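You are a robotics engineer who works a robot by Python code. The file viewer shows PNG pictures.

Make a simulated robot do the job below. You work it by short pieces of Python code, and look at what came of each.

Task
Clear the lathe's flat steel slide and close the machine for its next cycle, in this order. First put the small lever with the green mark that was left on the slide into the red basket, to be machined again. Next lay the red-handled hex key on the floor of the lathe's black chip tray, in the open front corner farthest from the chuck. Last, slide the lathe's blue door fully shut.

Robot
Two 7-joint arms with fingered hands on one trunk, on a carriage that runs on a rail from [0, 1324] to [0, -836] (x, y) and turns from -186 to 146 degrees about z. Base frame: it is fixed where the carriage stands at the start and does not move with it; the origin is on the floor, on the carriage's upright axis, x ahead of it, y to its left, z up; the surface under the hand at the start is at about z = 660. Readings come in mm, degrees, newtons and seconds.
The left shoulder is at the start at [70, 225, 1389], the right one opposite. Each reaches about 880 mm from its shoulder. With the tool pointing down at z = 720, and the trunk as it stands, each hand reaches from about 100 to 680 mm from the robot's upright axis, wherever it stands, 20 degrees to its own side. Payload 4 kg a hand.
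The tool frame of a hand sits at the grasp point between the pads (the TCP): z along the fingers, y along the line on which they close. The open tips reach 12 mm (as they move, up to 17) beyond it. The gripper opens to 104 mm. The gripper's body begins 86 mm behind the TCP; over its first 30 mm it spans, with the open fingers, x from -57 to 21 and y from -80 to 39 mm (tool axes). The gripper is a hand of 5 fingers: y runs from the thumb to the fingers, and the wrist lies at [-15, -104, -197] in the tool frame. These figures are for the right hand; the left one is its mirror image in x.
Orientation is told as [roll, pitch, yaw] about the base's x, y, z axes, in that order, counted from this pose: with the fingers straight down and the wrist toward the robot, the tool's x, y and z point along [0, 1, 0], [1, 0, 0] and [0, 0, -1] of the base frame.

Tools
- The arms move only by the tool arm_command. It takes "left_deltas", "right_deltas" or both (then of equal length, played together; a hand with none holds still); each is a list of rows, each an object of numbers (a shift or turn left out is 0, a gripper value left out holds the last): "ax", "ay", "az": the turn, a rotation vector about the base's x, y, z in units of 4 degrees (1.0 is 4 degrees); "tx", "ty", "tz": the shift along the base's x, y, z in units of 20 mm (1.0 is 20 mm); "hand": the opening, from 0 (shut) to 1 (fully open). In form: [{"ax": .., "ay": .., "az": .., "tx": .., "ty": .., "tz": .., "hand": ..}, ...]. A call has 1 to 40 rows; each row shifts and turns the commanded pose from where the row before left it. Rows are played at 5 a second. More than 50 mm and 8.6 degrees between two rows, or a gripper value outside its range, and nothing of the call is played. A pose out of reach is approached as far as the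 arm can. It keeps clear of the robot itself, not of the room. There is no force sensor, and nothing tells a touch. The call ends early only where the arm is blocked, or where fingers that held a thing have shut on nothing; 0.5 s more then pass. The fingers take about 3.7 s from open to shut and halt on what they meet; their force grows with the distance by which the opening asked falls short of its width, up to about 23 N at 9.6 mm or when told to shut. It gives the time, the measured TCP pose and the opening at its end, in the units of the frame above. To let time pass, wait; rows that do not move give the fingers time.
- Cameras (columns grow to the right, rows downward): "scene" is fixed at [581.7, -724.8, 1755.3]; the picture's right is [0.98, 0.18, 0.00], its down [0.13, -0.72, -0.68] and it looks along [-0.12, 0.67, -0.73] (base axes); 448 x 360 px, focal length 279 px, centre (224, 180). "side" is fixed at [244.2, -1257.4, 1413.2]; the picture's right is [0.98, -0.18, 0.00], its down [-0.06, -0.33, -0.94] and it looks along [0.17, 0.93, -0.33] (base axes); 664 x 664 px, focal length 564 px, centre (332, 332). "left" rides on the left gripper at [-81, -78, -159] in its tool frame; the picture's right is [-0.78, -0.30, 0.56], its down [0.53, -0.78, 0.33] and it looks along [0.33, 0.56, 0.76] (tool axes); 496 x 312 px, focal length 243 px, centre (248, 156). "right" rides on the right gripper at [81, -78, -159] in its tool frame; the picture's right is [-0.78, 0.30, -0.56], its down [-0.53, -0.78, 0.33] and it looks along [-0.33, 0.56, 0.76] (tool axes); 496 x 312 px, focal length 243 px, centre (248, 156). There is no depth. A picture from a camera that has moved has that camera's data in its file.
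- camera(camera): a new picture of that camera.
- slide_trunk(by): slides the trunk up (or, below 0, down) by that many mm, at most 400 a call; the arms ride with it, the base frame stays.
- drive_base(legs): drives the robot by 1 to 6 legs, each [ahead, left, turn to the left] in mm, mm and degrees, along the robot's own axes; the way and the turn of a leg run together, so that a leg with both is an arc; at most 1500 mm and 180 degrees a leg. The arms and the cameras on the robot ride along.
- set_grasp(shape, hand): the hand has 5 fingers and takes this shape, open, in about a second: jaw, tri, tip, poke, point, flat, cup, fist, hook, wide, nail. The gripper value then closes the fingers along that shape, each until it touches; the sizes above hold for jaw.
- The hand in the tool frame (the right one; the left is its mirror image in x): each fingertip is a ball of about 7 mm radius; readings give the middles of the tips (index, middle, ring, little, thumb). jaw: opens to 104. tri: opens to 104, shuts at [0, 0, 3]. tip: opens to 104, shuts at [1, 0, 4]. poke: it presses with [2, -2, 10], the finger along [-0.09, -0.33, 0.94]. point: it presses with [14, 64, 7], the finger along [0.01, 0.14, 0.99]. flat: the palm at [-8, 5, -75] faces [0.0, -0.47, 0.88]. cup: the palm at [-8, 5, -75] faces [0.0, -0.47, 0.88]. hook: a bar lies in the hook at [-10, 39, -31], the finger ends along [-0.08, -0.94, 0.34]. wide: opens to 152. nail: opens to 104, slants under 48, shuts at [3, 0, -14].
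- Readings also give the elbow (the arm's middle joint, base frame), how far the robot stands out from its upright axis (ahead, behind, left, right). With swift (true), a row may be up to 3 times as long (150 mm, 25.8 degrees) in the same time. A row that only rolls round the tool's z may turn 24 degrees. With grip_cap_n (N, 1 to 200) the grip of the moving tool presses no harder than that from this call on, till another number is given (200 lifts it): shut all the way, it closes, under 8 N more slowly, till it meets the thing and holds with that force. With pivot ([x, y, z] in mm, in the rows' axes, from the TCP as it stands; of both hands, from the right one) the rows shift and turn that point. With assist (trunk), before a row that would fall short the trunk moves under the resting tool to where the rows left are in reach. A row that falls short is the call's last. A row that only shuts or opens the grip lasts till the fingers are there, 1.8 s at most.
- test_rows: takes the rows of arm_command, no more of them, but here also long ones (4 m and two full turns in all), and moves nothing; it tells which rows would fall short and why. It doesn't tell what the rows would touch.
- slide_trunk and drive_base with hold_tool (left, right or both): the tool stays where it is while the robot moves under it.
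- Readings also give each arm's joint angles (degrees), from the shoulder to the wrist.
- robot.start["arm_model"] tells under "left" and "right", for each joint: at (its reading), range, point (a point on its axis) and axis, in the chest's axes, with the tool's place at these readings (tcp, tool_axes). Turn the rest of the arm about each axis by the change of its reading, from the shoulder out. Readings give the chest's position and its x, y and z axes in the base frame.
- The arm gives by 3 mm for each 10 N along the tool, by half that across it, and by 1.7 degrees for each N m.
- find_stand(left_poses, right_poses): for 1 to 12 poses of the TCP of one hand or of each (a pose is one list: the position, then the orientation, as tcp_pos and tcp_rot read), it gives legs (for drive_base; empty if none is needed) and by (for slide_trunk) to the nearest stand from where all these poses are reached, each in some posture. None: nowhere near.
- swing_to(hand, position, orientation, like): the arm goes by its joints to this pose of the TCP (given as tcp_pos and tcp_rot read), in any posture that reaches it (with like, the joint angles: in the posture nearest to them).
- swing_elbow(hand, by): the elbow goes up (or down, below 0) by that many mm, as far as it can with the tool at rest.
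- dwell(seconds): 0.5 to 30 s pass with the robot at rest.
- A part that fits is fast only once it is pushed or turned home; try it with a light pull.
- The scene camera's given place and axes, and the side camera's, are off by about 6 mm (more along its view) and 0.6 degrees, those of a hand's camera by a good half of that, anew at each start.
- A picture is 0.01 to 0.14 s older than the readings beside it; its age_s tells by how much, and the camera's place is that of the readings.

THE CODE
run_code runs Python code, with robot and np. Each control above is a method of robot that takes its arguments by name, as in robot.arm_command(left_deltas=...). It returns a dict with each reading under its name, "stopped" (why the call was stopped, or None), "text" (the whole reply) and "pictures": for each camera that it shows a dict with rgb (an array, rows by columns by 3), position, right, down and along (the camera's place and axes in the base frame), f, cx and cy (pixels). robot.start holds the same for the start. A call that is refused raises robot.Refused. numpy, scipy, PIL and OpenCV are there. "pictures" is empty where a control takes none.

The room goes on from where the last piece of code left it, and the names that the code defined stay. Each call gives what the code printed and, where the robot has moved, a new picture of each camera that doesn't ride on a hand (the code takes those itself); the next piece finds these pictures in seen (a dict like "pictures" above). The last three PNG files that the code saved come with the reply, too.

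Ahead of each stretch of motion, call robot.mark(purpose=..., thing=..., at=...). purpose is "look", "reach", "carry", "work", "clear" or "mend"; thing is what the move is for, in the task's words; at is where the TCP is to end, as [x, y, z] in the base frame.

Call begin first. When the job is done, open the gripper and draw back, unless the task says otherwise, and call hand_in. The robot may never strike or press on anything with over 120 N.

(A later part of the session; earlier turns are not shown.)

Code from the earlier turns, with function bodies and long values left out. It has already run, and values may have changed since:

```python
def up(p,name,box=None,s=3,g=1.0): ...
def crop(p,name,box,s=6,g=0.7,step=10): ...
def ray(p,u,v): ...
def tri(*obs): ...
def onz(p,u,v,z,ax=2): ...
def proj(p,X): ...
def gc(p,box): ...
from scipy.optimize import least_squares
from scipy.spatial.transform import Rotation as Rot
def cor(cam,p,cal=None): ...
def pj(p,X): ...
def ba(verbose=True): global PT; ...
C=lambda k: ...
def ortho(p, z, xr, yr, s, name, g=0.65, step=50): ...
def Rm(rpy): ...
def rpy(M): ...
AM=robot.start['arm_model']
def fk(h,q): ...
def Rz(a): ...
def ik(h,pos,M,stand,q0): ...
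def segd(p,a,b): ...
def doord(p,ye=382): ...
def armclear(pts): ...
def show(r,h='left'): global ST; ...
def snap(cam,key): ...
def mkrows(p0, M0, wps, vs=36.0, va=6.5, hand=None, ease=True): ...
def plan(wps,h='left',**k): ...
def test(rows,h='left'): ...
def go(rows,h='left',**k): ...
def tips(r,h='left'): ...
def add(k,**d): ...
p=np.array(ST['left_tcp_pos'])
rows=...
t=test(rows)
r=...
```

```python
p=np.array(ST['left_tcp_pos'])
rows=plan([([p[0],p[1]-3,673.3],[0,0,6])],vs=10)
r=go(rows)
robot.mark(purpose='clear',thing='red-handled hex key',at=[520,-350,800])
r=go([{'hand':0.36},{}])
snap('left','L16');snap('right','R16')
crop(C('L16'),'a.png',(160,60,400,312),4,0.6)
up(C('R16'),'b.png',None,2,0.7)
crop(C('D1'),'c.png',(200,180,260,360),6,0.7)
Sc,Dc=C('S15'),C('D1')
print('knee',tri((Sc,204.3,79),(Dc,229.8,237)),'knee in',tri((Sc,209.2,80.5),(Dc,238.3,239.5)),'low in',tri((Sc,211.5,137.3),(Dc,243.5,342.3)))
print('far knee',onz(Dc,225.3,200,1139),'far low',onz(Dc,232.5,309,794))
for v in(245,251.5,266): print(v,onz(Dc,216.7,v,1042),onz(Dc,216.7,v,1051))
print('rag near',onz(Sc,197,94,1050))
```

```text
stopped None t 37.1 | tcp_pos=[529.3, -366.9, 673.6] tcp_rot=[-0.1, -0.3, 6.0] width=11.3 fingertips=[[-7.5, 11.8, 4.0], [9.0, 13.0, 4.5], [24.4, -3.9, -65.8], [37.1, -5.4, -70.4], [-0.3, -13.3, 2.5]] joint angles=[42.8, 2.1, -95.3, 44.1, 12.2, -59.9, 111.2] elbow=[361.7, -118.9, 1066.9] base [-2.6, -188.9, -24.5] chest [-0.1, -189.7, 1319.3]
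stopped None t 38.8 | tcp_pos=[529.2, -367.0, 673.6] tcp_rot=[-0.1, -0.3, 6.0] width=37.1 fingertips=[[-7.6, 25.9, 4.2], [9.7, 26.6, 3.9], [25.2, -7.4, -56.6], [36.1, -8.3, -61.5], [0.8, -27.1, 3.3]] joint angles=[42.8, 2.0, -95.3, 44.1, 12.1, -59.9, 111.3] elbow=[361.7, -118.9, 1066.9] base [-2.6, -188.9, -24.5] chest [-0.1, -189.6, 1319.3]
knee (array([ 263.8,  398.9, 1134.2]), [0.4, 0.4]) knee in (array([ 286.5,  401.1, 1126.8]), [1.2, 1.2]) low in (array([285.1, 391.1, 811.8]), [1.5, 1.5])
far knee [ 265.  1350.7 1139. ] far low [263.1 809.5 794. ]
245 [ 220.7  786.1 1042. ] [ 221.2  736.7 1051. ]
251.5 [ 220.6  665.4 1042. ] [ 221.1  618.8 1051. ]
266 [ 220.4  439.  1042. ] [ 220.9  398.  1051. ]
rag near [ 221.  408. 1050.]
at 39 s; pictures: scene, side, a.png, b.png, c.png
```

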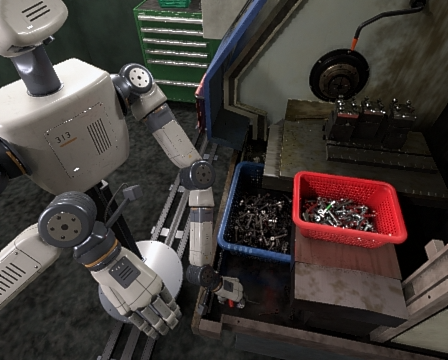

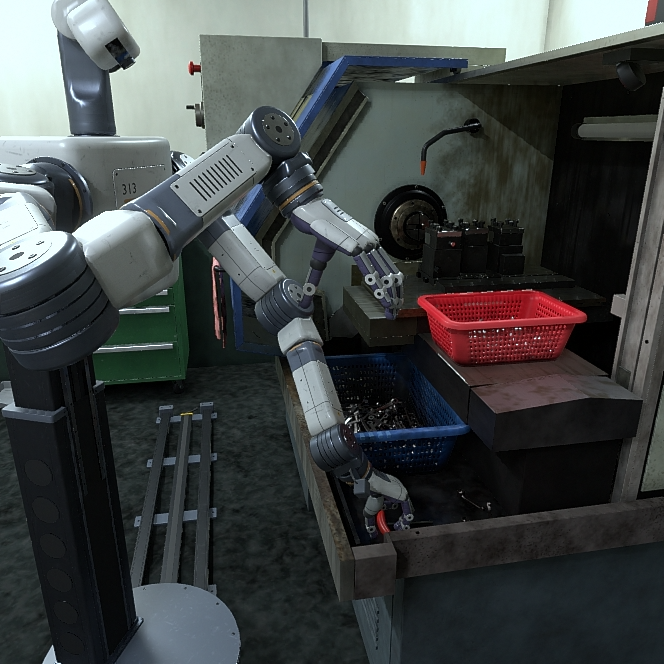

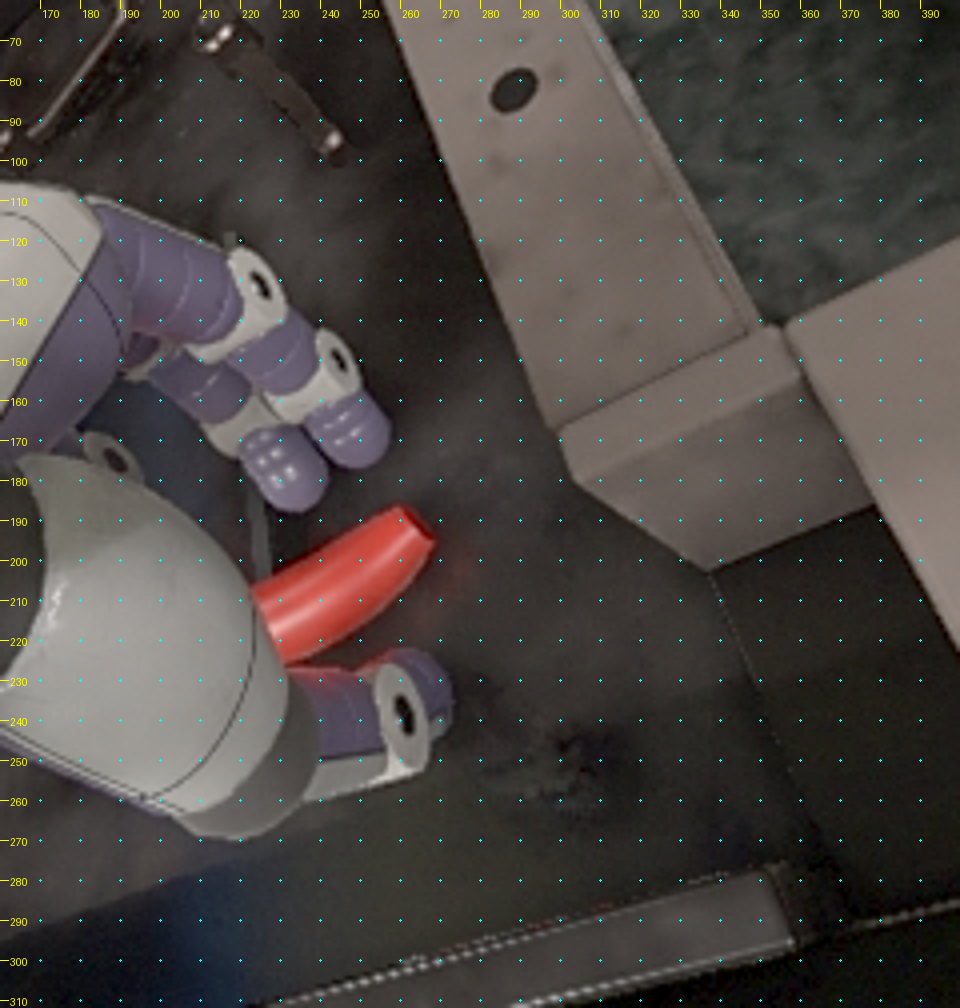

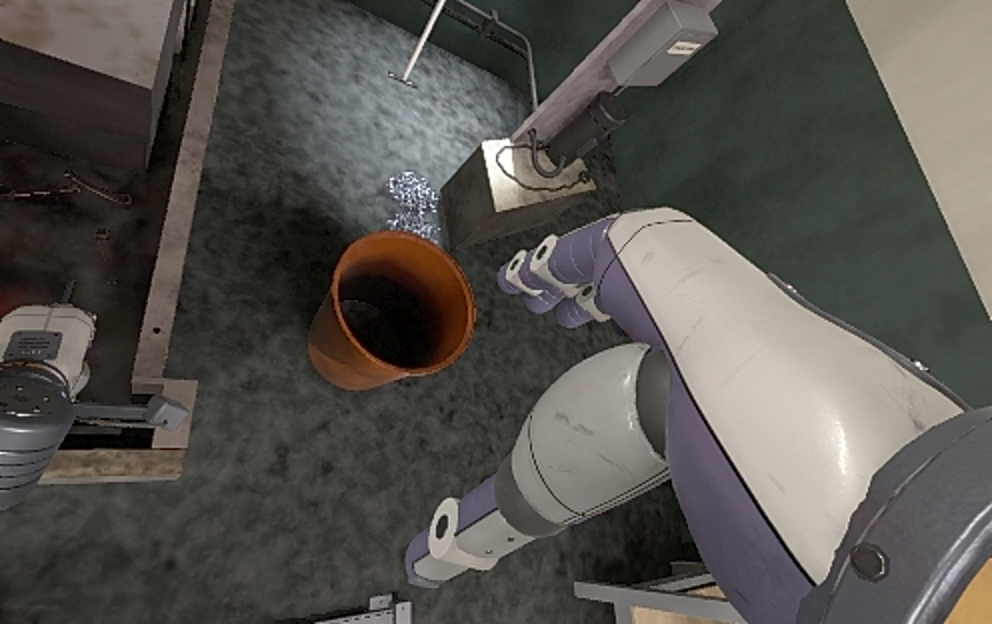

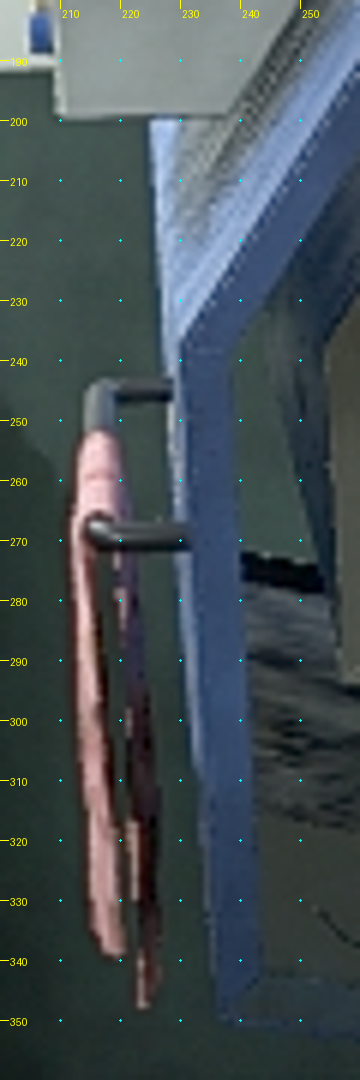

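```python
for z in (500,800,1000): print(z,onz(C('R16'),288,293,z),onz(C('R16'),350,282,z))
up(C('R1'),'a.png',None,2,0.7)
def chk(wps,st,q):
    for pos,o_ in wps:
        q,e,pts=ik('left',pos,Rm(o_),st,q);print('  ',np.round(pos),o_,q.round(),round(e,1),'elb',pts[3].round(),'wr',pts[5].round(),round(armclear(pts)))
    return q
q0=np.array(ST['left_joint angles'])
st=(-190,-24.5,1319)
print('no turn')
W1=[([529,-366,740],[0,0,6]),([500,-290,900],[0,-20,6]),([420,30,990],[0,-55,10]),([270,250,1035],[0,-65,10]),([150,350,1050],[0,-65,0])]
chk(W1,st,q0);test(plan(W1))
print('turn after')
e=Rz(-24.5)@np.array([150,500,1050.])+[0,-190,0]
W2=[([529,-366,740],[0,0,6]),([515,-290,900],[0,-15,0]),([470,0,1000],[0,-45,-12]),(e,[0,-65,-24.5])]
chk(W2,st,q0);test(plan(W2))
print(robot.find_stand(left_poses=[[150,720,1050,0,-65,0],[222,720,1040,0,-65,0]])['text'])
```

```text
500 [  189.3 -1220.8   500. ] [  183.1 -1643.1   500. ]
800 [ 250.  -953.8  800. ] [  245.9 -1228.7   800. ]
1000 [ 290.5 -775.8 1000. ] [ 287.9 -952.4 1000. ]
no turn
   [ 529 -366  740] [0, 0, 6] [ 47.  10. -94.  64.  15. -72. 110.] 0.0 elb [ 399.  -81. 1089.] wr [ 423. -362.  937.] 426
   [ 500 -290  900] [0, -20, 6] [  53.   26.  -98.  107.   -0. -106.  116.] 0.0 elb [ 437.    1. 1126.] wr [ 334. -292. 1050.] 387
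   [420  30 990] [0, -55, 10] [  -5.   69.  -78.  132.  -72. -115.  119.] 0.0 elb [ 278.  272. 1179.] wr [ 199.    6. 1017.] 111
   [ 270  250 1035] [0, -65, 10] [  29.  106. -147.  125.  -81. -115.  166.] 75.1 elb [ 242.  309. 1386.] wr [  95.  244. 1109.] 172
   [ 150  350 1050] [0, -65, 0] [  10.  107. -147.  115.  -84. -115.  172.] 148.4 elb [ 264.  298. 1401.] wr [  43.  324. 1171.] 169
31 rows: left hand would fall short: row 22, 23, 24, 25, 26, 27, 28, 29, 30, 31 (row 22: joint 1, 6 at its end (1 is at the shoulder); short by 20.0 mm and 1.0 degrees; another posture of the arm reaches the last pose; with assist the robot looks for a place from which the rows are in reach)
left fingertips at the last pose, as now bent (base frame): [[164.0, 342.0, 1072.0], [164.0, 359.0, 1072.0], [96.0, 375.0, 1068.0], [90.0, 386.0, 1069.0], [141.0, 350.0, 1024.0]]
turn after
   [ 529 -366  740] [0, 0, 6] [ 47.  10. -94.  64.  15. -72. 110.] 0.0 elb [ 399.  -81. 1089.] wr [ 423. -362.  937.] 426
   [ 515 -290  900] [0, -15, 0] [ 55.  30. -97. 108.   4. -97. 111.] 0.0 elb [ 445.   25. 1142.] wr [ 363. -275. 1063.] 372
   [ 470    0 1000] [0, -45, -12] [  39.   87. -115.  136.  -64.  -86.  130.] 0.0 elb [ 312.  287. 1286.] wr [ 264.   59. 1066.] 104
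   [ 344.  203. 1050.] [0, -65, -24.5] [  39.  102. -147.  108. -106. -115.  167.] 8.7 elb [ 250.  311. 1355.] wr [ 152.  309. 1049.] 107
25 rows: left hand would fall short: row 25 (row 25: joint 3, 6 at its end (1 is at the shoulder); short by 14.0 mm and 1.0 degrees; another posture of the arm reaches the last pose; with assist the robot looks for a place from which the rows are in reach)
left fingertips at the last pose, as now bent (base frame): [[353.0, 189.0, 1072.0], [360.0, 204.0, 1072.0], [304.0, 247.0, 1067.0], [304.0, 260.0, 1069.0], [335.0, 206.0, 1024.0]]
legs: [[-130.3, 284.0, 0.0]]
by: -100.0
at 39 s; pictures: scene, side, a.png
```

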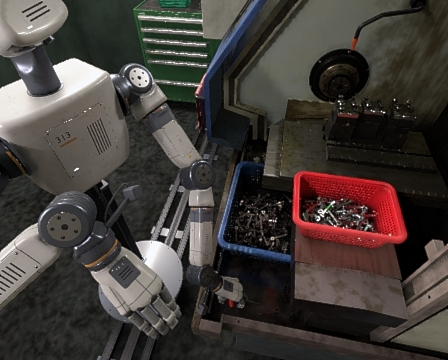

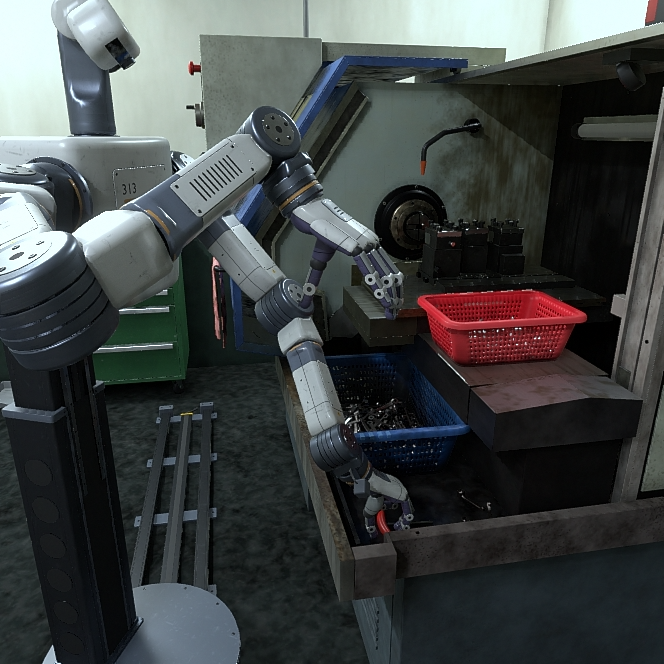

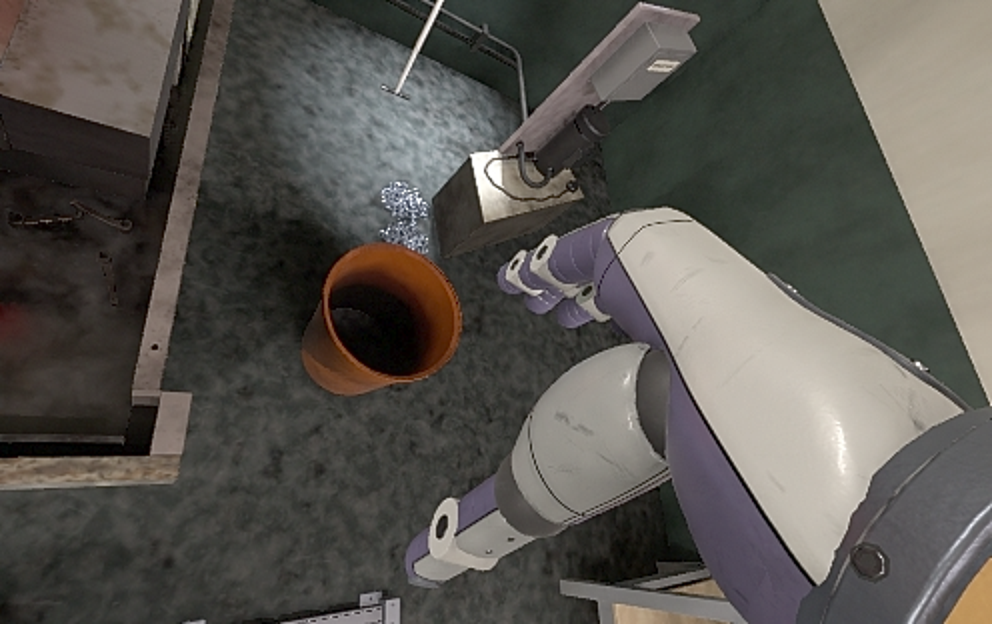

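```python
print('trolley',tri((C('R1'),280,290.5),(C('R16'),287.7,291.5)))
rg=np.array(AM['left']['range']);rng=np.random.default_rng(0)
def sols(pos,o_,st,n=14):
    out=[]
    for i in range(n):
        s=np.array([rng.uniform(-60,40),rng.uniform(20,70),rng.uniform(-60,60),90,rng.uniform(-120,120),rng.uniform(-90,-20),rng.uniform(-60,160)])
        q,e,pts=ik('left',pos,Rm(o_),st,s)
        if e<1: out.append((min((q-rg[:,0]).min(),(rg[:,1]-q).min()),q,pts))
    return sorted(out,key=lambda a:-a[0])
for hd in (0,15):
  for dy in (500,600):
    for pit in (-45,-65,-85):
        o=sols([222,dy,1040],[0,pit,0],(0,hd,1319),8)
        print(hd,dy,pit)
        for m,q,pts in o[:2]: print('    ',round(m),q.round(),pts[3].round(),pts[5].round())
```

```text
trolley (array([  103.8, -1631.6,    36.9]), [0.4, 0.4])
0 500 -45
     19 [-28.  -4.  81. 120. 104. -74. -67.] [ -88.  222. 1017.] [   9.  515. 1106.]
     19 [-26.  -4.  83. 120. 103. -76. -67.] [ -78.  221. 1012.] [   9.  515. 1106.]
0 500 -65
     17 [-28.  -6.  77. 109. 127. -72. -88.] [ -88.  207. 1018.] [  -1.  515. 1029.]
     15 [-51.   3.  57. 109. -25.  55.  69.] [-186.  262. 1097.] [  -1.  515. 1029.]
0 500 -85
     15 [ -0.  -8.  99.  96. 124. -98. -86.] [ 64. 199. 979.] [ 16. 515. 953.]
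     15 [-11.  -8.  88.  96. 132. -89. -93.] [  9. 196. 985.] [ 16. 515. 953.]
0 600 -45
     35 [-26.  12.  83. 102. 106. -77. -69.] [ -73.  316. 1023.] [   9.  615. 1106.]
     35 [-26.  12.  84. 102. 105. -77. -69.] [ -70.  316. 1022.] [   9.  615. 1106.]
0 600 -65
     29 [-13.   9.  90.  91. 115. -86. -81.] [ -8. 296. 995.] [  -1.  615. 1029.]
     25 [ -9.   9.  94.  91. 111. -90. -79.] [ 16. 297. 991.] [  -1.  615. 1029.]
0 600 -85
     24 [-42.  21.  51.  78.   0.  76.  54.] [-131.  360. 1080.] [ 16. 615. 953.]
     22 [-44.  22.  49.  78.   3.  76.  52.] [-136.  367. 1087.] [ 16. 615. 953.]
15 500 -45
     19 [ -8.  -4.  71. 123.  86. -87. -63.] [-27. 222. 981.] [   9.  515. 1106.]
     17 [ -1.  -6.  75. 123.  83. -94. -63.] [ 10. 221. 979.] [   9.  515. 1106.]
15 500 -65
     24 [-42.  15.  42. 112. -33.  48.  73.] [-217.  282. 1069.] [  -1.  515. 1029.]
     22 [-23.  -1.  58. 112. 119. -67. -86.] [-114.  216. 1002.] [  -1.  515. 1029.]
15 500 -85
     22 [-44.  29.  24.  99.  10.  63.  33.] [-220.  350. 1094.] [ 16. 515. 953.]
     16 [-11.  -7.  65.  99. 129. -82. -97.] [-37. 200. 983.] [ 16. 515. 953.]
15 600 -45
     39 [-13.  16.  65. 105.  95. -76. -65.] [ -82.  325. 1003.] [   9.  615. 1106.]
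     37 [-29.  24.  56. 105. 110. -59. -69.] [-162.  350. 1048.] [   9.  615. 1106.]
15 600 -65
     36 [-14.  13.  63.  94. 119. -73. -85.] [-84. 307. 999.] [  -1.  615. 1029.]
     25 [-13.  97. -64.  94.  78.  90.   5.] [ -65.  567. 1339.] [  -1.  615. 1029.]
15 600 -85
     36 [-30.  29.  35.  81.  -4.  69.  53.] [-163.  371. 1059.] [ 16. 615. 953.]
     31 [ -4.   9.  66.  81. 130. -84. -96.] [-26. 299. 986.] [ 16. 615. 953.]
at 39 s; pictures: none, as the robot has not moved
```

```python
HD=12.
qg,e,pts=ik('left',[222,590,1040],Rm([0,-55,0]),(0,HD,1319),np.array([-18,16,65,100,108,-72,-72.]));print('grasp',qg.round(),e,pts[3].round(),pts[5].round())
qb,e,pts=ik('left',[135,505,1070],Rm([0,-50,18]),(0,HD,1319),np.array([-22,14,52,115,85,-60,-55.]));print('travel',qb.round(),e,pts[3].round(),pts[5].round())
qa=chk([([529,-366,760],[0,0,6]),([515,-330,900],[0,-18,0])],st,q0)
B=Rz(-24.5);o=np.array([0,-190,1319.])
pa=B@fk('left',qa)[0]+o;pb=B@fk('left',qb)[0]+o;ob=rpy(B@fk('left',qb)[1]);print(pb,ob)
for t in np.linspace(0,1,11):
    p,M,pts=fk('left',qa+(qb-qa)*t);p=B@p+o;pts=pts@B.T+o
    print(round(t,1),p.round(),rpy(B@M).round(),'elb',pts[3].round(),'wr',pts[5].round(),'dev',round(segd(p,pa,pb)))
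```

```text
grasp [-18.  12.  67. 102. 110. -72. -75.] 0.0008248231620133405 [ -90.  304. 1005.] [   1.  605. 1068.]
travel [-32. -12.  77. 131. 106. -62. -67.] 0.00675779745356487 [-138.  149. 1031.] [ -77.  452. 1117.]
   [ 529 -366  760] [0, 0, 6] [ 49.  12. -93.  69.  16. -75. 109.] 0.0 elb [ 408.  -74. 1096.] wr [ 423. -362.  957.] 424
   [ 515 -330  900] [0, -18, 0] [ 55.  23. -98. 102.   2. -98. 112.] 0.0 elb [ 444.  -18. 1135.] wr [ 355. -315. 1055.] 398
[ 408.91  135.65 1070.  ] [ -0.  -50.  -18.5]
0.0 [ 515. -330.  900.] [  0. -18.   0.] elb [ 444.  -18. 1135.] wr [ 355. -315. 1055.] dev 0
0.1 [ 447. -378.  908.] [-2.  1. -9.] elb [ 415.  -26. 1098.] wr [ 349. -340. 1106.] dev 84
0.2 [ 398. -414.  941.] [-12.  13. -22.] elb [ 381.  -31. 1063.] wr [ 365. -339. 1150.] dev 150
0.3 [ 378. -430.  988.] [-28.  16. -36.] elb [ 342.  -32. 1034.] wr [ 397. -313. 1177.] dev 191
0.4 [ 388. -422. 1032.] [-42.   9. -45.] elb [ 298.  -29. 1009.] wr [ 433. -263. 1183.] dev 205
0.5 [ 420. -385. 1062.] [-52.  -3. -46.] elb [250. -23. 991.] wr [ 460. -191. 1166.] dev 194
0.6 [ 458. -319. 1072.] [-56. -17. -38.] elb [198. -16. 981.] wr [ 464. -104. 1136.] dev 163
0.7 [ 488. -225. 1065.] [-55. -29. -26.] elb [143.  -7. 979.] wr [ 439.  -10. 1103.] dev 119
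0.8 [ 493. -110. 1051.] [-48. -39. -15.] elb [ 87.   1. 986.] wr [ 382.   82. 1081.] dev 74
0.9 [ 466.   16. 1048.] [-30. -47. -11.] elb [  31.    8. 1004.] wr [ 300.  162. 1084.] dev 37
1.0 [ 409.  136. 1070.] [ -0. -50. -18.] elb [ -23.   12. 1031.] wr [ 207.  219. 1117.] dev 0
at 39 s; pictures: none, as the robot has not moved
```

```python
def ik3(pos,M,stand,q0,q3):
    y,hd,z=stand;B=Rz(hd);o=np.array([0,y,z]);p=B.T@(np.array(pos)-o);Mm=B.T@M
    q0=np.clip(q0,rg[:,0]+.1,rg[:,1]-.1)
    def f(q):
        t,Rr,_=fk('left',q);return np.r_[t-p,200*Rot.from_matrix(Rr@Mm.T).as_rotvec(),q[2]-q3]
    s=least_squares(f,q0,bounds=(rg[:,0],rg[:,1]));return s.x,np.linalg.norm(s.fun),fk('left',s.x)[2]@B.T+o
for hd,dy,pit in [(15,650,-35),(30,580,-35),(30,660,-35),(30,720,-35)]:
    print(hd,dy,pit);q=np.array([0,20,60,95,90,-80,-60.])
    for q3 in (60,30,0,-20,-40,-60):
        q,e,pts=ik3([222,dy,1040],Rm([0,pit,0]),(0,hd,1319),q,q3);print('   ',q.round(),round(e,1),pts[3].round())
```

```text
15 650 -35
    [-17.  29.  60.  98.  93. -73. -60.] 0.0 [-107.  391. 1039.]
    [-55.  51.  49.  97. 141. -37. -82.] 19.8 [-214.  460. 1195.]
    [-56.  53.  47.  95. 148. -37. -88.] 48.8 [-211.  466. 1201.]
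    [-57.  54.  46.  94. 153. -37. -93.] 68.1 [-208.  471. 1205.]
    [-58.  56.  44.  92. 160. -37. -99.] 87.3 [-205.  478. 1211.]
    [ -57.   57.   42.   90.  164.  -38. -102.] 106.4 [-199.  482. 1212.]
30 580 -35
    [  22.   -1.   60.  110.   56. -106.  -65.] 0.0 [  61.  306. 1007.]
    [-14.  35.  30. 110.  90. -55. -50.] 0.0 [-198.  381. 1051.]
    [-36.  68.  18. 108. 139. -20. -77.] 20.0 [-258.  479. 1211.]
    [-34.  76.  10. 105. 164. -18. -98.] 37.2 [-242.  501. 1240.]
    [ 19.  93. -47. 110. 164. -10. -86.] 41.4 [-212.  530. 1328.]
    [ 39.  94. -67. 111. 164.  -9. -86.] 38.0 [-220.  526. 1329.]
30 660 -35
    [  28.    9.   60.   93.   55. -104.  -69.] 0.0 [  55.  376. 1030.]
    [ -2.  38.  30.  93.  94. -63. -58.] 0.0 [-156.  423. 1058.]
    [-23.  78.   5.  91. 164. -29. -96.] 6.2 [-226.  513. 1247.]
    [-12.  80.  -7.  89. 164. -30. -94.] 20.1 [-214.  522. 1254.]
    [  8.  85. -30.  89. 164. -29. -90.] 30.2 [-201.  534. 1280.]
    [ 34.  88. -57.  92. 164. -25. -88.] 33.9 [-201.  536. 1303.]
30 720 -35
    [  34.   17.   60.   77.   52. -101.  -75.] 0.0 [  51.  426. 1060.]
    [ 10.  39.  30.  77.  92. -70. -65.] 0.0 [-112.  454. 1069.]
    [ -3.  68.   0.  77. 142. -42. -82.] 0.0 [-199.  510. 1193.]
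    [  3.  78. -19.  77. 164. -38. -95.] 2.1 [-197.  528. 1242.]
    [ 15.  79. -32.  75. 164. -39. -94.] 14.2 [-187.  535. 1252.]
    [ 31.  81. -49.  75. 164. -38. -91.] 24.3 [-180.  541. 1268.]
at 39 s; pictures: none, as the robot has not moved
```

```python
for hd,dy,ro,pit,zc in [(25,620,35,-80,1319),(30,680,30,-80,1319),(30,680,35,-60,1319),(30,640,20,-85,1319),(15,680,40,-85,1319),(30,700,35,-40,1319)]:
  print(hd,dy,ro,pit,zc)
  for seed in ([0,30,30,95,90,-60,-60.],[0,30,30,95,-100,-60,130.],[0,30,30,95,0,60,40.]):
    q=np.array(seed)
    for q3 in (40,20,0,-20,-40,-60,-80):
        q,e,pts=ik3([222,dy,1040],Rm([ro,pit,0]),(0,hd,zc),q,q3)
        if e<1: print('   ',q.round(),pts[3].round())
    print('    --')
```

```text
25 620 35 -80 1319
    [ -14.    2.   40.   99.  146.  -42. -133.] [-101.  230.  986.]
    --
    [ -31.   48.    0.   99. -121.  -55.  158.] [-230.  420. 1115.]
    [ -26.   65.  -20.   99. -103.  -72.  151.] [-205.  489. 1175.]
    [-14.  73. -40.  99. -95. -81. 149.] [-178.  519. 1205.]
    [  2.  76. -60.  99. -90. -87. 149.] [-157.  535. 1222.]
    [ 19.  78. -80.  99. -87. -91. 149.] [-140.  545. 1233.]
    --
    [-14.   2.  40.  99. -34.  42.  47.] [-101.  230.  986.]
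    [-26.  24.  20.  99.  18.  38.   6.] [-200.  313. 1033.]
    [-31.  48.   0.  99.  60.  55. -22.] [-230.  421. 1115.]
    [-26.  65. -20.  99.  77.  72. -29.] [-205.  489. 1175.]
    [-14.  73. -40.  99.  85.  81. -31.] [-178.  519. 1205.]
    [  2.  76. -60.  99.  90.  87. -31.] [-157.  535. 1222.]
    [ 19.  78. -80.  99.  93.  91. -31.] [-140.  545. 1233.]
    --
30 680 30 -80 1319
    [  -1.    9.   40.   85.  135.  -50. -122.] [-78. 292. 985.]
    --
    [ -12.   60.  -20.   85. -118.  -59.  171.] [-212.  473. 1142.]
    [  -1.   68.  -40.   85. -106.  -68.  167.] [-196.  505. 1179.]
    [ 13.  72. -60.  85. -99. -75. 165.] [-179.  523. 1202.]
    [ 28.  74. -80.  85. -94. -80. 164.] [-163.  536. 1219.]
    --
    [ -1.   9.  40.  85. -45.  50.  58.] [-78. 292. 985.]
    [-12.  27.  20.  85.  -3.  41.  31.] [-167.  346. 1020.]
    [-16.  46.  -0.  85.  39.  48.   3.] [-213.  418. 1085.]
    [-12.  60. -20.  85.  62.  59.  -9.] [-212.  473. 1142.]
    [ -1.  68. -40.  85.  74.  68. -13.] [-196.  505. 1179.]
    [ 13.  72. -60.  85.  81.  75. -15.] [-179.  523. 1202.]
    [ 28.  74. -80.  85.  86.  80. -16.] [-163.  536. 1219.]
    --
30 680 35 -60 1319
    [  -4.    9.   40.  100.  103.  -39. -101.] [-95. 285. 986.]
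    [ -19.   33.   20.  100.  164.  -17. -143.] [-209.  358. 1046.]
    --
    [ -26.   60.    0.  100. -111.  -33.  151.] [-247.  457. 1158.]
    [-19.  75. -20. 100. -94. -48. 146.] [-226.  506. 1223.]
    [ -4.  80. -40. 100. -89. -55. 146.] [-210.  523. 1249.]
    [ 13.  83. -60. 100. -86. -58. 146.] [-199.  532. 1261.]
    [ 31.  83. -80. 100. -84. -61. 146.] [-191.  537. 1270.]
    --
    [ -4.   9.  40. 100. -77.  39.  79.] [-94. 285. 986.]
    [-19.  33.  20. 100. -13.  17.  34.] [-212.  361. 1048.]
    [-26.  60.   0. 100.  69.  33. -29.] [-247.  457. 1158.]
    [-19.  75. -20. 100.  86.  48. -34.] [-226.  506. 1223.]
    [ -4.  80. -40. 100.  91.  55. -34.] [-210.  523. 1249.]
    [ 13.  83. -60. 100.  94.  58. -34.] [-199.  532. 1262.]
    [ 31.  83. -80. 100.  96.  61. -34.] [-191.  537. 1270.]
    --
30 640 20 -85 1319
    [  -2.    8.   40.   84.  138.  -60. -117.] [-81. 285. 984.]
    --
    --
    [ -2.   8.  40.  84. -42.  60.  63.] [-81. 285. 984.]
    [-12.  25.  20.  84.  -7.  51.  40.] [-168.  337. 1017.]
    [-16.  44.   0.  84.  29.  55.  16.] [-212.  409. 1078.]
    [-12.  58. -20.  84.  52.  65.   2.] [-213.  465. 1133.]
    [ -2.  66. -40.  84.  65.  73.  -3.] [-197.  499. 1169.]
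    [ 11.  70. -60.  84.  72.  80.  -6.] [-179.  520. 1192.]
    [ 26.  72. -80.  84.  78.  85.  -7.] [-161.  533. 1209.]
    --
15 680 40 -85 1319
    --
    [ -36.   36.   20.   90. -130.  -56.  171.] [-182.  397. 1088.]
    [ -42.   58.    0.   90. -103.  -78.  159.] [-166.  487. 1171.]
    [-36.  72. -20.  90. -89. -92. 158.] [-123.  532. 1216.]
    [ -23.   78.  -40.   90.  -81. -100.  158.] [ -94.  549. 1234.]
    [  -7.   80.  -60.   90.  -77. -104.  159.] [ -76.  557. 1244.]
    [  10.   81.  -80.   90.  -74. -107.  160.] [ -61.  561. 1250.]
    --
    [-23.  15.  40.  90.   7.  44.  19.] [-125.  306. 1014.]
    [-36.  36.  20.  90.  50.  56.  -9.] [-183.  397. 1088.]
    [-42.  58.   0.  90.  77.  78. -21.] [-166.  487. 1171.]
    [-36.  72. -20.  90.  91.  92. -22.] [-123.  532. 1216.]
    [-23.  78. -40.  90.  99.  99. -22.] [ -94.  549. 1234.]
    [ -7.  80. -60.  90. 103. 104. -21.] [ -76.  557. 1244.]
    [ 10.  81. -80.  90. 106. 107. -20.] [ -61.  561. 1250.]
    --
30 700 35 -40 1319
    [  0.  14.  40. 104.  68. -48. -76.] [-85. 322. 993.]
    [-19.  45.  20. 104.  75. -13. -54.] [-226.  410. 1089.]
    [-35.  84.   0. 104. 105.  29. -52.] [-225.  520. 1277.]
    [-19.  89. -20. 104. 107.  34. -49.] [-210.  531. 1302.]
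    [  0.  90. -40. 104. 107.  35. -49.] [-208.  532. 1304.]
    [ 20.  90. -60. 104. 107.  35. -49.] [-208.  532. 1304.]
    [ 40.  90. -80. 104. 107.  35. -49.] [-208.  532. 1305.]
    --
    [   0.   14.   40.  105. -112.   48.  104.] [-85. 322. 993.]
    [ -19.   45.   20.  105. -105.   13.  126.] [-226.  410. 1089.]
    [-35.  84.   0. 105. -75. -29. 128.] [-225.  520. 1277.]
    [-19.  89. -20. 105. -73. -34. 131.] [-210.  531. 1302.]
    [  0.  90. -40. 105. -73. -35. 131.] [-208.  532. 1304.]
    [ 20.  90. -60. 105. -73. -35. 131.] [-208.  532. 1304.]
    [ 40.  90. -80. 105. -73. -35. 131.] [-208.  532. 1305.]
    --
    [   0.   14.   40.  105. -112.   48.  104.] [-85. 322. 993.]
    [ -19.   45.   20.  105. -105.   13.  126.] [-226.  410. 1089.]
    [-35.  84.   0. 105. -75. -29. 128.] [-225.  520. 1277.]
    [-19.  89. -20. 105. -73. -34. 131.] [-210.  531. 1302.]
    [  0.  90. -40. 105. -73. -35. 131.] [-208.  532. 1304.]
    [ 20.  90. -60. 105. -73. -35. 131.] [-208.  532. 1304.]
    [ 40.  90. -80. 105. -73. -35. 131.] [-208.  532. 1305.]
    --
at 39 s; pictures: none, as the robot has not moved
```

```python
for hd,ro,pit,zc in [(30,35,-50,1319),(30,25,-50,1319),(30,25,-40,1319),(20,25,-40,1319),(30,25,-45,1240),(20,25,-45,1240),(20,15,-40,1240)]:
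  print(hd,ro,pit,zc)
  q=np.array([31,83,-80,100,-84,-61,146.])
  for dy in (560,640,720,800,880):
        q,e,pts=ik3([222,dy,1040],Rm([ro,pit,0]),(0,hd,zc),q,-85)
        print('   ',dy,q.round(),round(e),pts[3].round())
```

```text
30 35 -50 1319
    560 [ 31.  86. -85. 124. -70. -62. 117.] 0 [-201.  534. 1284.]
    640 [ 37.  88. -85. 112. -75. -53. 131.] 0 [-204.  534. 1294.]
    720 [ 42.  86. -85.  97. -84. -46. 146.] 0 [-195.  537. 1288.]
    800 [ 46.  81. -85.  78. -98. -42. 166.] 0 [-172.  545. 1270.]
    880 [  51.   74.  -87.   62. -102.  -40.  172.] 22 [-137.  552. 1250.]
30 25 -50 1319
    560 [ 33.  90. -85. 121. -78. -52. 133.] 0 [-212.  530. 1304.]
    640 [ 38.  90. -85. 108. -87. -46. 150.] 0 [-211.  531. 1305.]
    720 [  43.   87.  -85.   92. -100.  -41.  169.] 0 [-197.  537. 1292.]
    800 [  48.   82.  -86.   79. -102.  -39.  172.] 23 [-175.  544. 1275.]
    880 [  53.   76.  -88.   66. -100.  -36.  172.] 52 [-144.  552. 1259.]
30 25 -40 1319
    560 [ 38.  93. -85. 125. -65. -41. 121.] 0 [-221.  526. 1320.]
    640 [ 44.  93. -85. 112. -78. -32. 140.] 0 [-220.  526. 1319.]
    720 [  48.   90.  -85.   96. -100.  -27.  165.] 0 [-206.  533. 1306.]
    800 [  52.   84.  -86.   82. -106.  -26.  172.] 21 [-182.  543. 1287.]
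    880 [  57.   78.  -89.   69. -105.  -25.  172.] 49 [-150.  552. 1270.]
20 25 -40 1319
    560 [ 24. 105. -85. 127. -72. -55. 133.] 0 [-149.  541. 1380.]
    640 [ 29. 105. -85. 114. -80. -47. 148.] 0 [-155.  538. 1379.]
    720 [ 34. 102. -85.  98. -93. -41. 167.] 0 [-151.  543. 1361.]
    800 [ 37.  97. -84.  85. -97. -38. 172.] 20 [-137.  551. 1336.]
    880 [ 42.  91. -85.  72. -97. -35. 172.] 48 [-116.  559. 1308.]
30 25 -45 1240
    560 [ 47. 101. -85. 132. -62. -37. 123.] 0 [-250.  505. 1274.]
    640 [ 52. 100. -85. 118. -77. -28. 143.] 0 [-248.  507. 1266.]
    720 [  57.   96.  -85.  101. -102.  -24.  171.] 0 [-232.  519. 1250.]
    800 [  59.   90.  -85.   89. -103.  -23.  172.] 25 [-207.  533. 1232.]
    880 [  63.   84.  -87.   76. -103.  -22.  172.] 51 [-174.  547. 1215.]
20 25 -45 1240
    560 [ 31. 115. -85. 134. -73. -53. 138.] 0 [-180.  510. 1349.]
    640 [ 37. 114. -85. 120. -82. -44. 154.] 0 [-187.  511. 1337.]
    720 [ 42. 110. -85. 104. -96. -39. 172.] 1 [-182.  521. 1312.]
    800 [ 44. 104. -83.  92. -95. -36. 172.] 26 [-165.  536. 1287.]
    880 [ 48.  97. -83.  79. -95. -32. 172.] 52 [-143.  549. 1258.]
20 15 -40 1240
    560 [ 39. 119. -85. 131. -84. -35. 157.] 0 [-201.  494. 1355.]
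    640 [ 41. 116. -84. 117. -96. -32. 172.] 8 [-197.  503. 1338.]
    720 [ 42. 111. -82. 106. -94. -30. 172.] 32 [-186.  517. 1318.]
    800 [ 46. 105. -82.  95. -94. -26. 172.] 56 [-171.  532. 1292.]
    880 [ 51.  99. -82.  82. -95. -22. 172.] 82 [-150.  546. 1263.]
at 39 s; pictures: none, as the robot has not moved
```

```python
rows=plan([([529,-366,730],[0,0,6]),([495,-305,930],[0,-27,4])],vs=40)
t=test(rows)
if t['text'].startswith('every'):
    robot.mark(purpose='clear',thing='red-handled hex key',at=[495,-305,930])
    r=go(rows)
    snap('scene','S17');crop(C('S17'),'a.png',(180,230,320,350),7,0.55)
    robot.mark(purpose='reach',thing="lathe's blue door",at=[222,720,1040])
    r=robot.drive_base(legs=[[0,0,54.5]]);show(r);show(r,'right')
    snap('scene','S18');crop(C('S18'),'a.png',(180,230,320,350),7,0.55)
    snap('left','L18');up(C('L18'),'b.png',None,2,0.7)
    W3=[([310,240,1020],[12,-42,18]),([135,360,1085],[22,-50,0])]
    chk(W3,(-190,30,1319),np.array(r['left_joint angles']));test(plan(W3))
```

```text
9 rows: every row is in reach
left fingertips at the last pose, as now bent (base frame): [[520.0, -312.0, 938.0], [519.0, -295.0, 938.0], [461.0, -283.0, 977.0], [457.0, -272.0, 982.0], [472.0, -307.0, 915.0]]
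stopped None t 41.0 | tcp_pos=[493.5, -306.2, 929.9] tcp_rot=[0.0, -26.6, 4.3] width=37.2 fingertips=[[-7.6, 25.9, 4.2], [9.7, 26.6, 3.9], [25.2, -7.4, -56.6], [36.1, -8.3, -61.5], [0.8, -27.1, 3.3]] joint angles=[56.9, 22.2, -103.2, 108.4, -2.4, -112.5, 117.5] elbow=[446.5, -25.4, 1140.7] base [-2.6, -188.9, -24.5] chest [-0.2, -189.6, 1319.3]
stopped None t 43.7 | tcp_pos=[385.0, 141.2, 929.5] tcp_rot=[0.1, -26.6, 58.0] width=37.2 fingertips=[[-7.6, 25.9, 4.2], [9.7, 26.6, 3.9], [25.2, -7.4, -56.6], [36.1, -8.3, -61.5], [0.8, -27.1, 3.3]] joint angles=[56.9, 22.2, -103.2, 108.3, -2.4, -112.4, 117.5] elbow=[130.4, 267.5, 1139.7] base [-2.0, -188.0, 29.2] chest [-0.8, -189.1, 1319.2]
stopped None t 43.7 | tcp_pos=[536.1, -85.6, 1202.6] tcp_rot=[-0.1, -0.1, 29.1] width=103.6 fingertips=[[6.4, 58.7, 3.4], [-10.6, 59.3, 4.3], [-27.4, 59.4, 0.8], [-43.4, 57.4, -18.2], [-0.1, -59.0, 2.0]] joint angles=[77.2, 47.0, -59.2, 121.7, -121.8, 98.6, -116.8] elbow=[496.3, -437.5, 1273.6] base [-2.0, -188.0, 29.2] chest [-0.8, -189.1, 1319.2]
   [ 310  240 1020] [12, -42, 18] [  70.   61. -121.  133.  -38.  -79.  105.] 0.0 elb [ -54.  373. 1247.] wr [ 120.  150. 1096.] 255
   [ 135  360 1085] [22, -50, 0] [  52.  109. -107.  128.  -96.  -50.  150.] 0.0 elb [-282.  285. 1371.] wr [ -77.  300. 1126.] 348
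14 rows: every row is in reach
left fingertips at the last pose, as now bent (base frame): [[157.0, 353.0, 1100.0], [152.0, 369.0, 1104.0], [84.0, 361.0, 1118.0], [76.0, 369.0, 1124.0], [120.0, 360.0, 1062.0]]
at 44 s; pictures: scene, side, a.png, b.png
```

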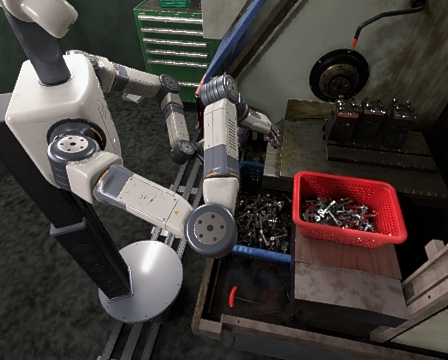

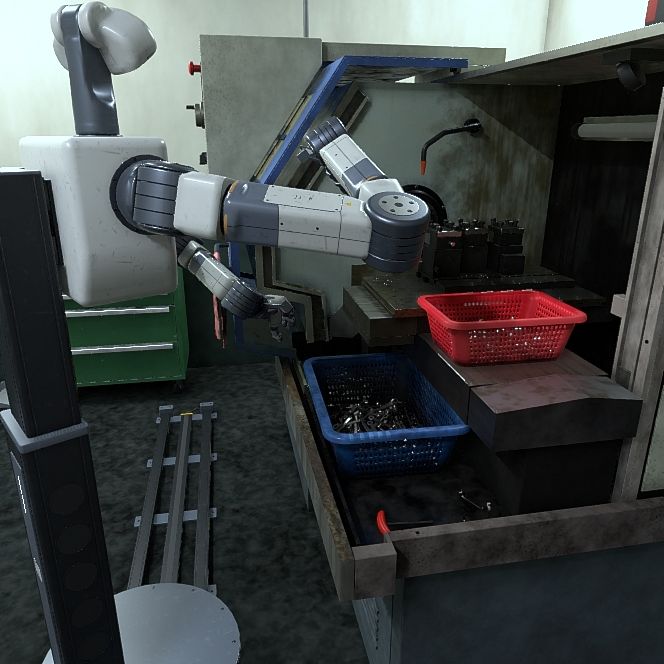

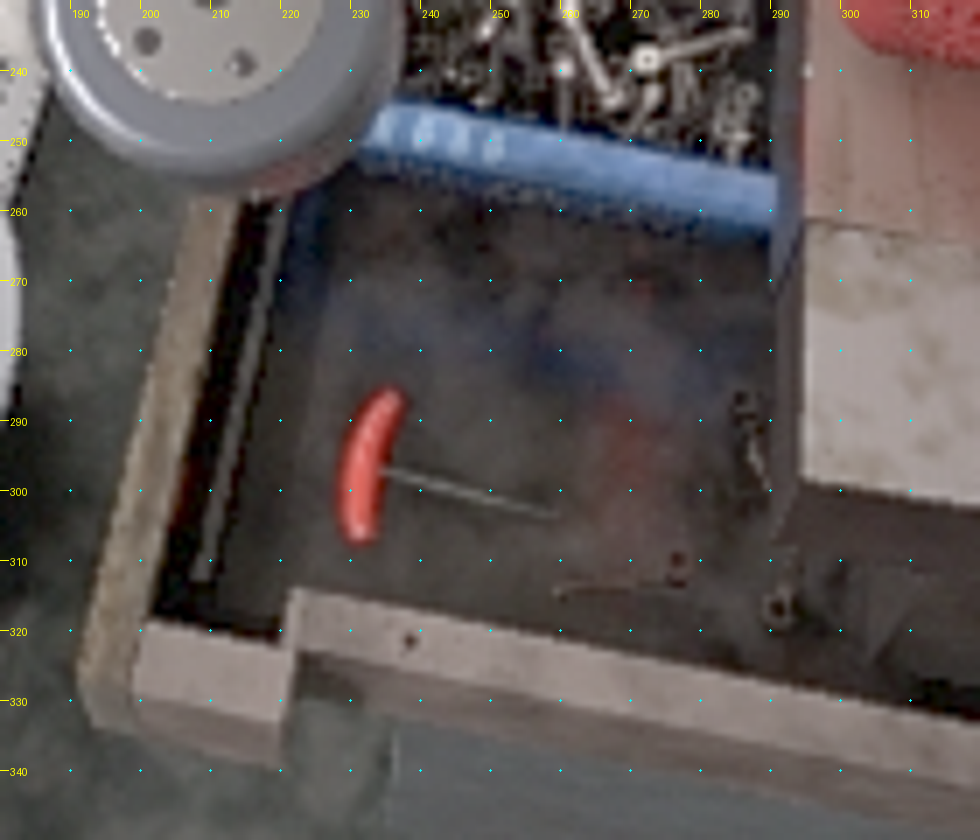

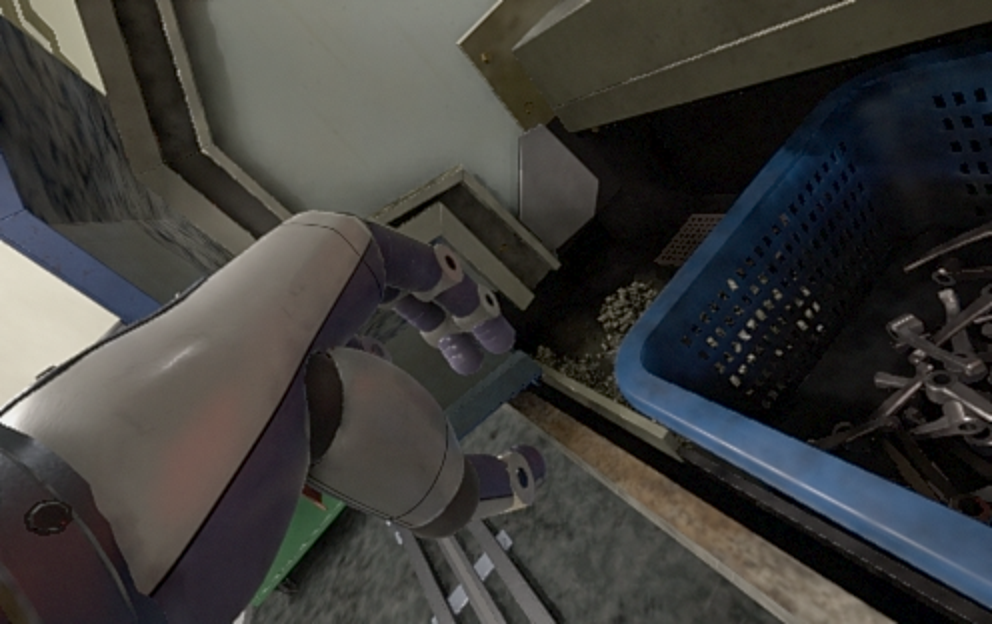

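```python
W3=[([300,235,1020],[12,-42,18]),([135,365,1085],[22,-50,0])]
r=go(plan(W3))
snap('left','L19');up(C('L19'),'a.png',None,2.5,0.7)
snap('right','R19');up(C('R19'),'b.png',None,2,0.7)
print(r['stands out'],C('R19')['position'])
print('blue rim',onz(C('S'),217.5,238,795),onz(C('L0'),430,231,795))
```

```text
stopped None t 46.9 | tcp_pos=[135.5, 363.8, 1082.0] tcp_rot=[22.1, -50.0, -0.1] width=37.2 fingertips=[[-7.6, 25.9, 4.2], [9.7, 26.6, 3.9], [25.2, -7.4, -56.6], [36.1, -8.3, -61.5], [0.8, -27.1, 3.3]] joint angles=[67.1, 112.2, -119.2, 127.5, -100.2, -44.8, 152.6] elbow=[-298.2, 271.7, 1355.2] base [-2.0, -188.0, 29.2] chest [-0.2, -189.4, 1319.1]
[955.0, 532.0, 1576.0, 818.0] [ 429.34  -54.67 1359.96]
blue rim [ 437.8 -180.9  795. ] [444.4  84.8 795. ]
at 47 s; pictures: scene, side, a.png, b.png
```

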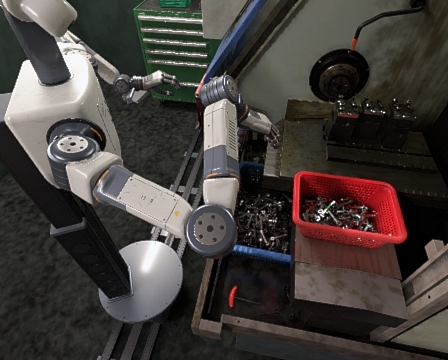

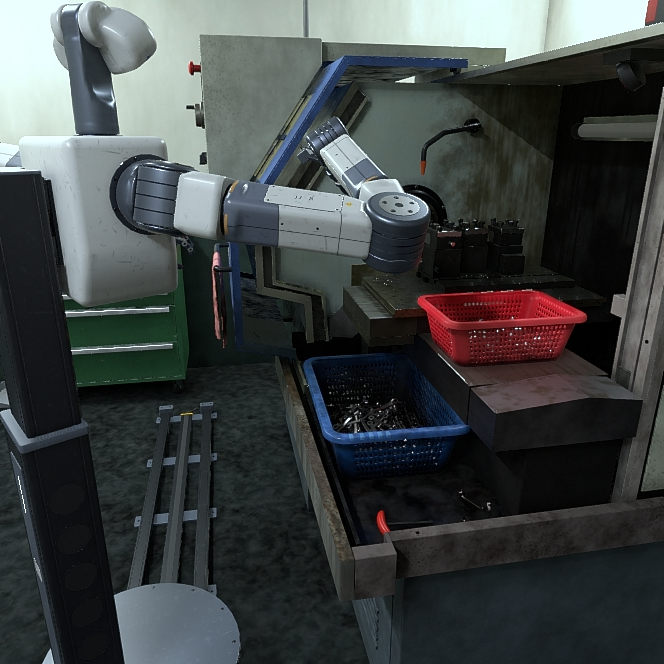

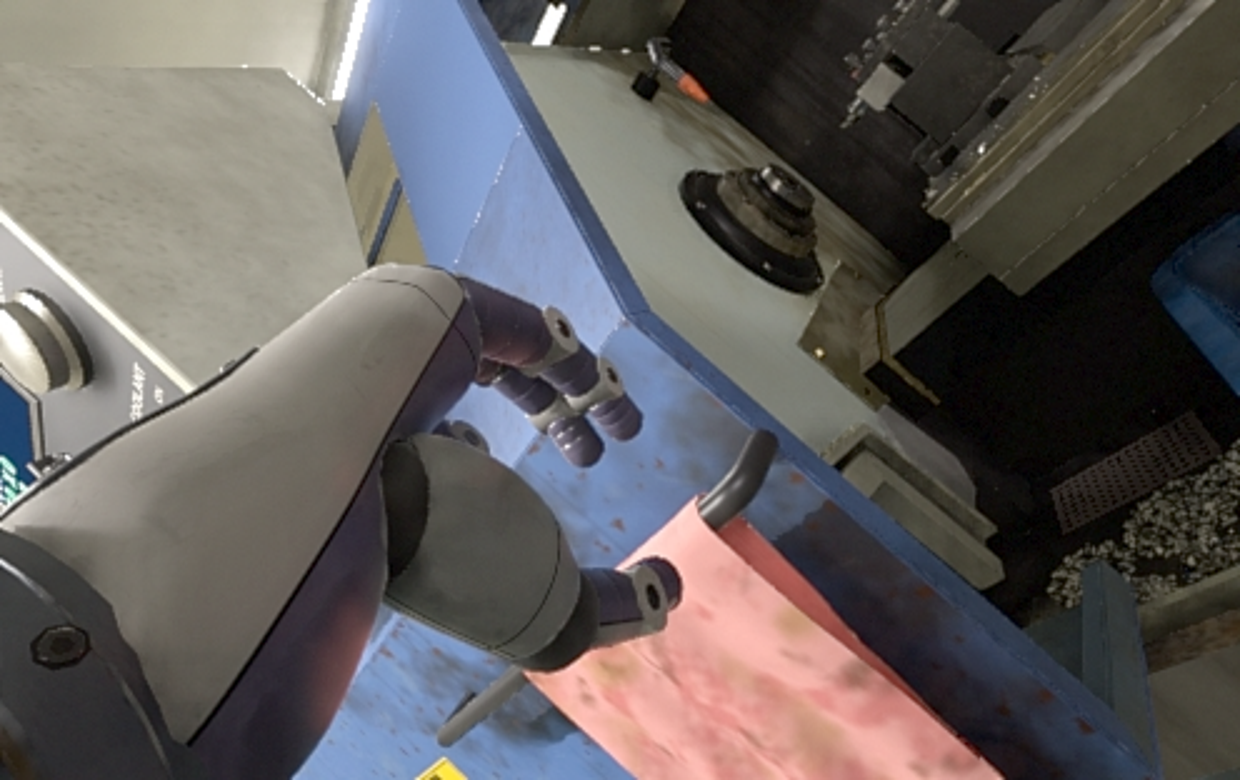

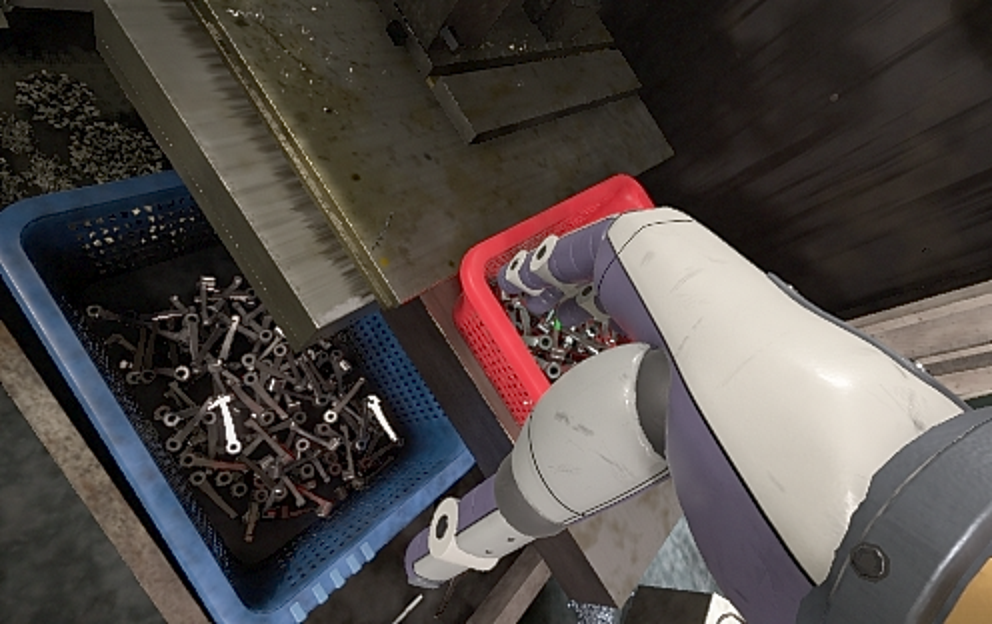

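```python
Lc=C('L19')
print('rag far',tri((Lc,209,271),(Dc,216.6,254)),onz(Lc,209,271,220.5,0),'far corner',tri((Lc,178.3,295),(Dc,216.7,245.3)),'near post base',tri((Lc,306,177),(Dc,231.5,269.5)),'knee',tri((Lc,251.5,127.3),(Dc,229.8,237)))
def leg(dy):
    a=np.radians(ST['robot x, y, heading'][2]);return [float(dy*np.sin(a)),float(dy*np.cos(a)),0]
r=robot.drive_base(legs=[leg(310)]);show(r)
snap('left','L20');snap('side','D20');snap('scene','S20');snap('right','R20')
crop(C('L20'),'a.png',(150,100,400,312),5,0.8)
```

```text
rag far (array([ 220.2,  629.2, 1039.4]), [1.3, 1.3]) [ 220.5  629.2 1038.1] far corner (array([ 220.8,  779. , 1041.4]), [0.8, 0.8]) near post base (array([ 262.8,  388.5, 1040.3]), [0.6, 0.6]) knee (array([ 263.8,  387. , 1134.6]), [1.9, 1.9])
stopped None t 49.6 | tcp_pos=[132.1, 670.9, 1082.9] tcp_rot=[22.2, -49.9, 0.2] width=37.2 fingertips=[[-7.6, 25.9, 4.2], [9.7, 26.6, 3.9], [25.2, -7.4, -56.6], [36.1, -8.3, -61.5], [0.8, -27.1, 3.3]] joint angles=[67.1, 112.1, -119.3, 127.6, -100.0, -44.8, 152.4] elbow=[-299.5, 575.3, 1353.5] base [-0.7, 118.7, 29.5] chest [-0.5, 116.8, 1319.0]
at 50 s; pictures: scene, side, a.png
```

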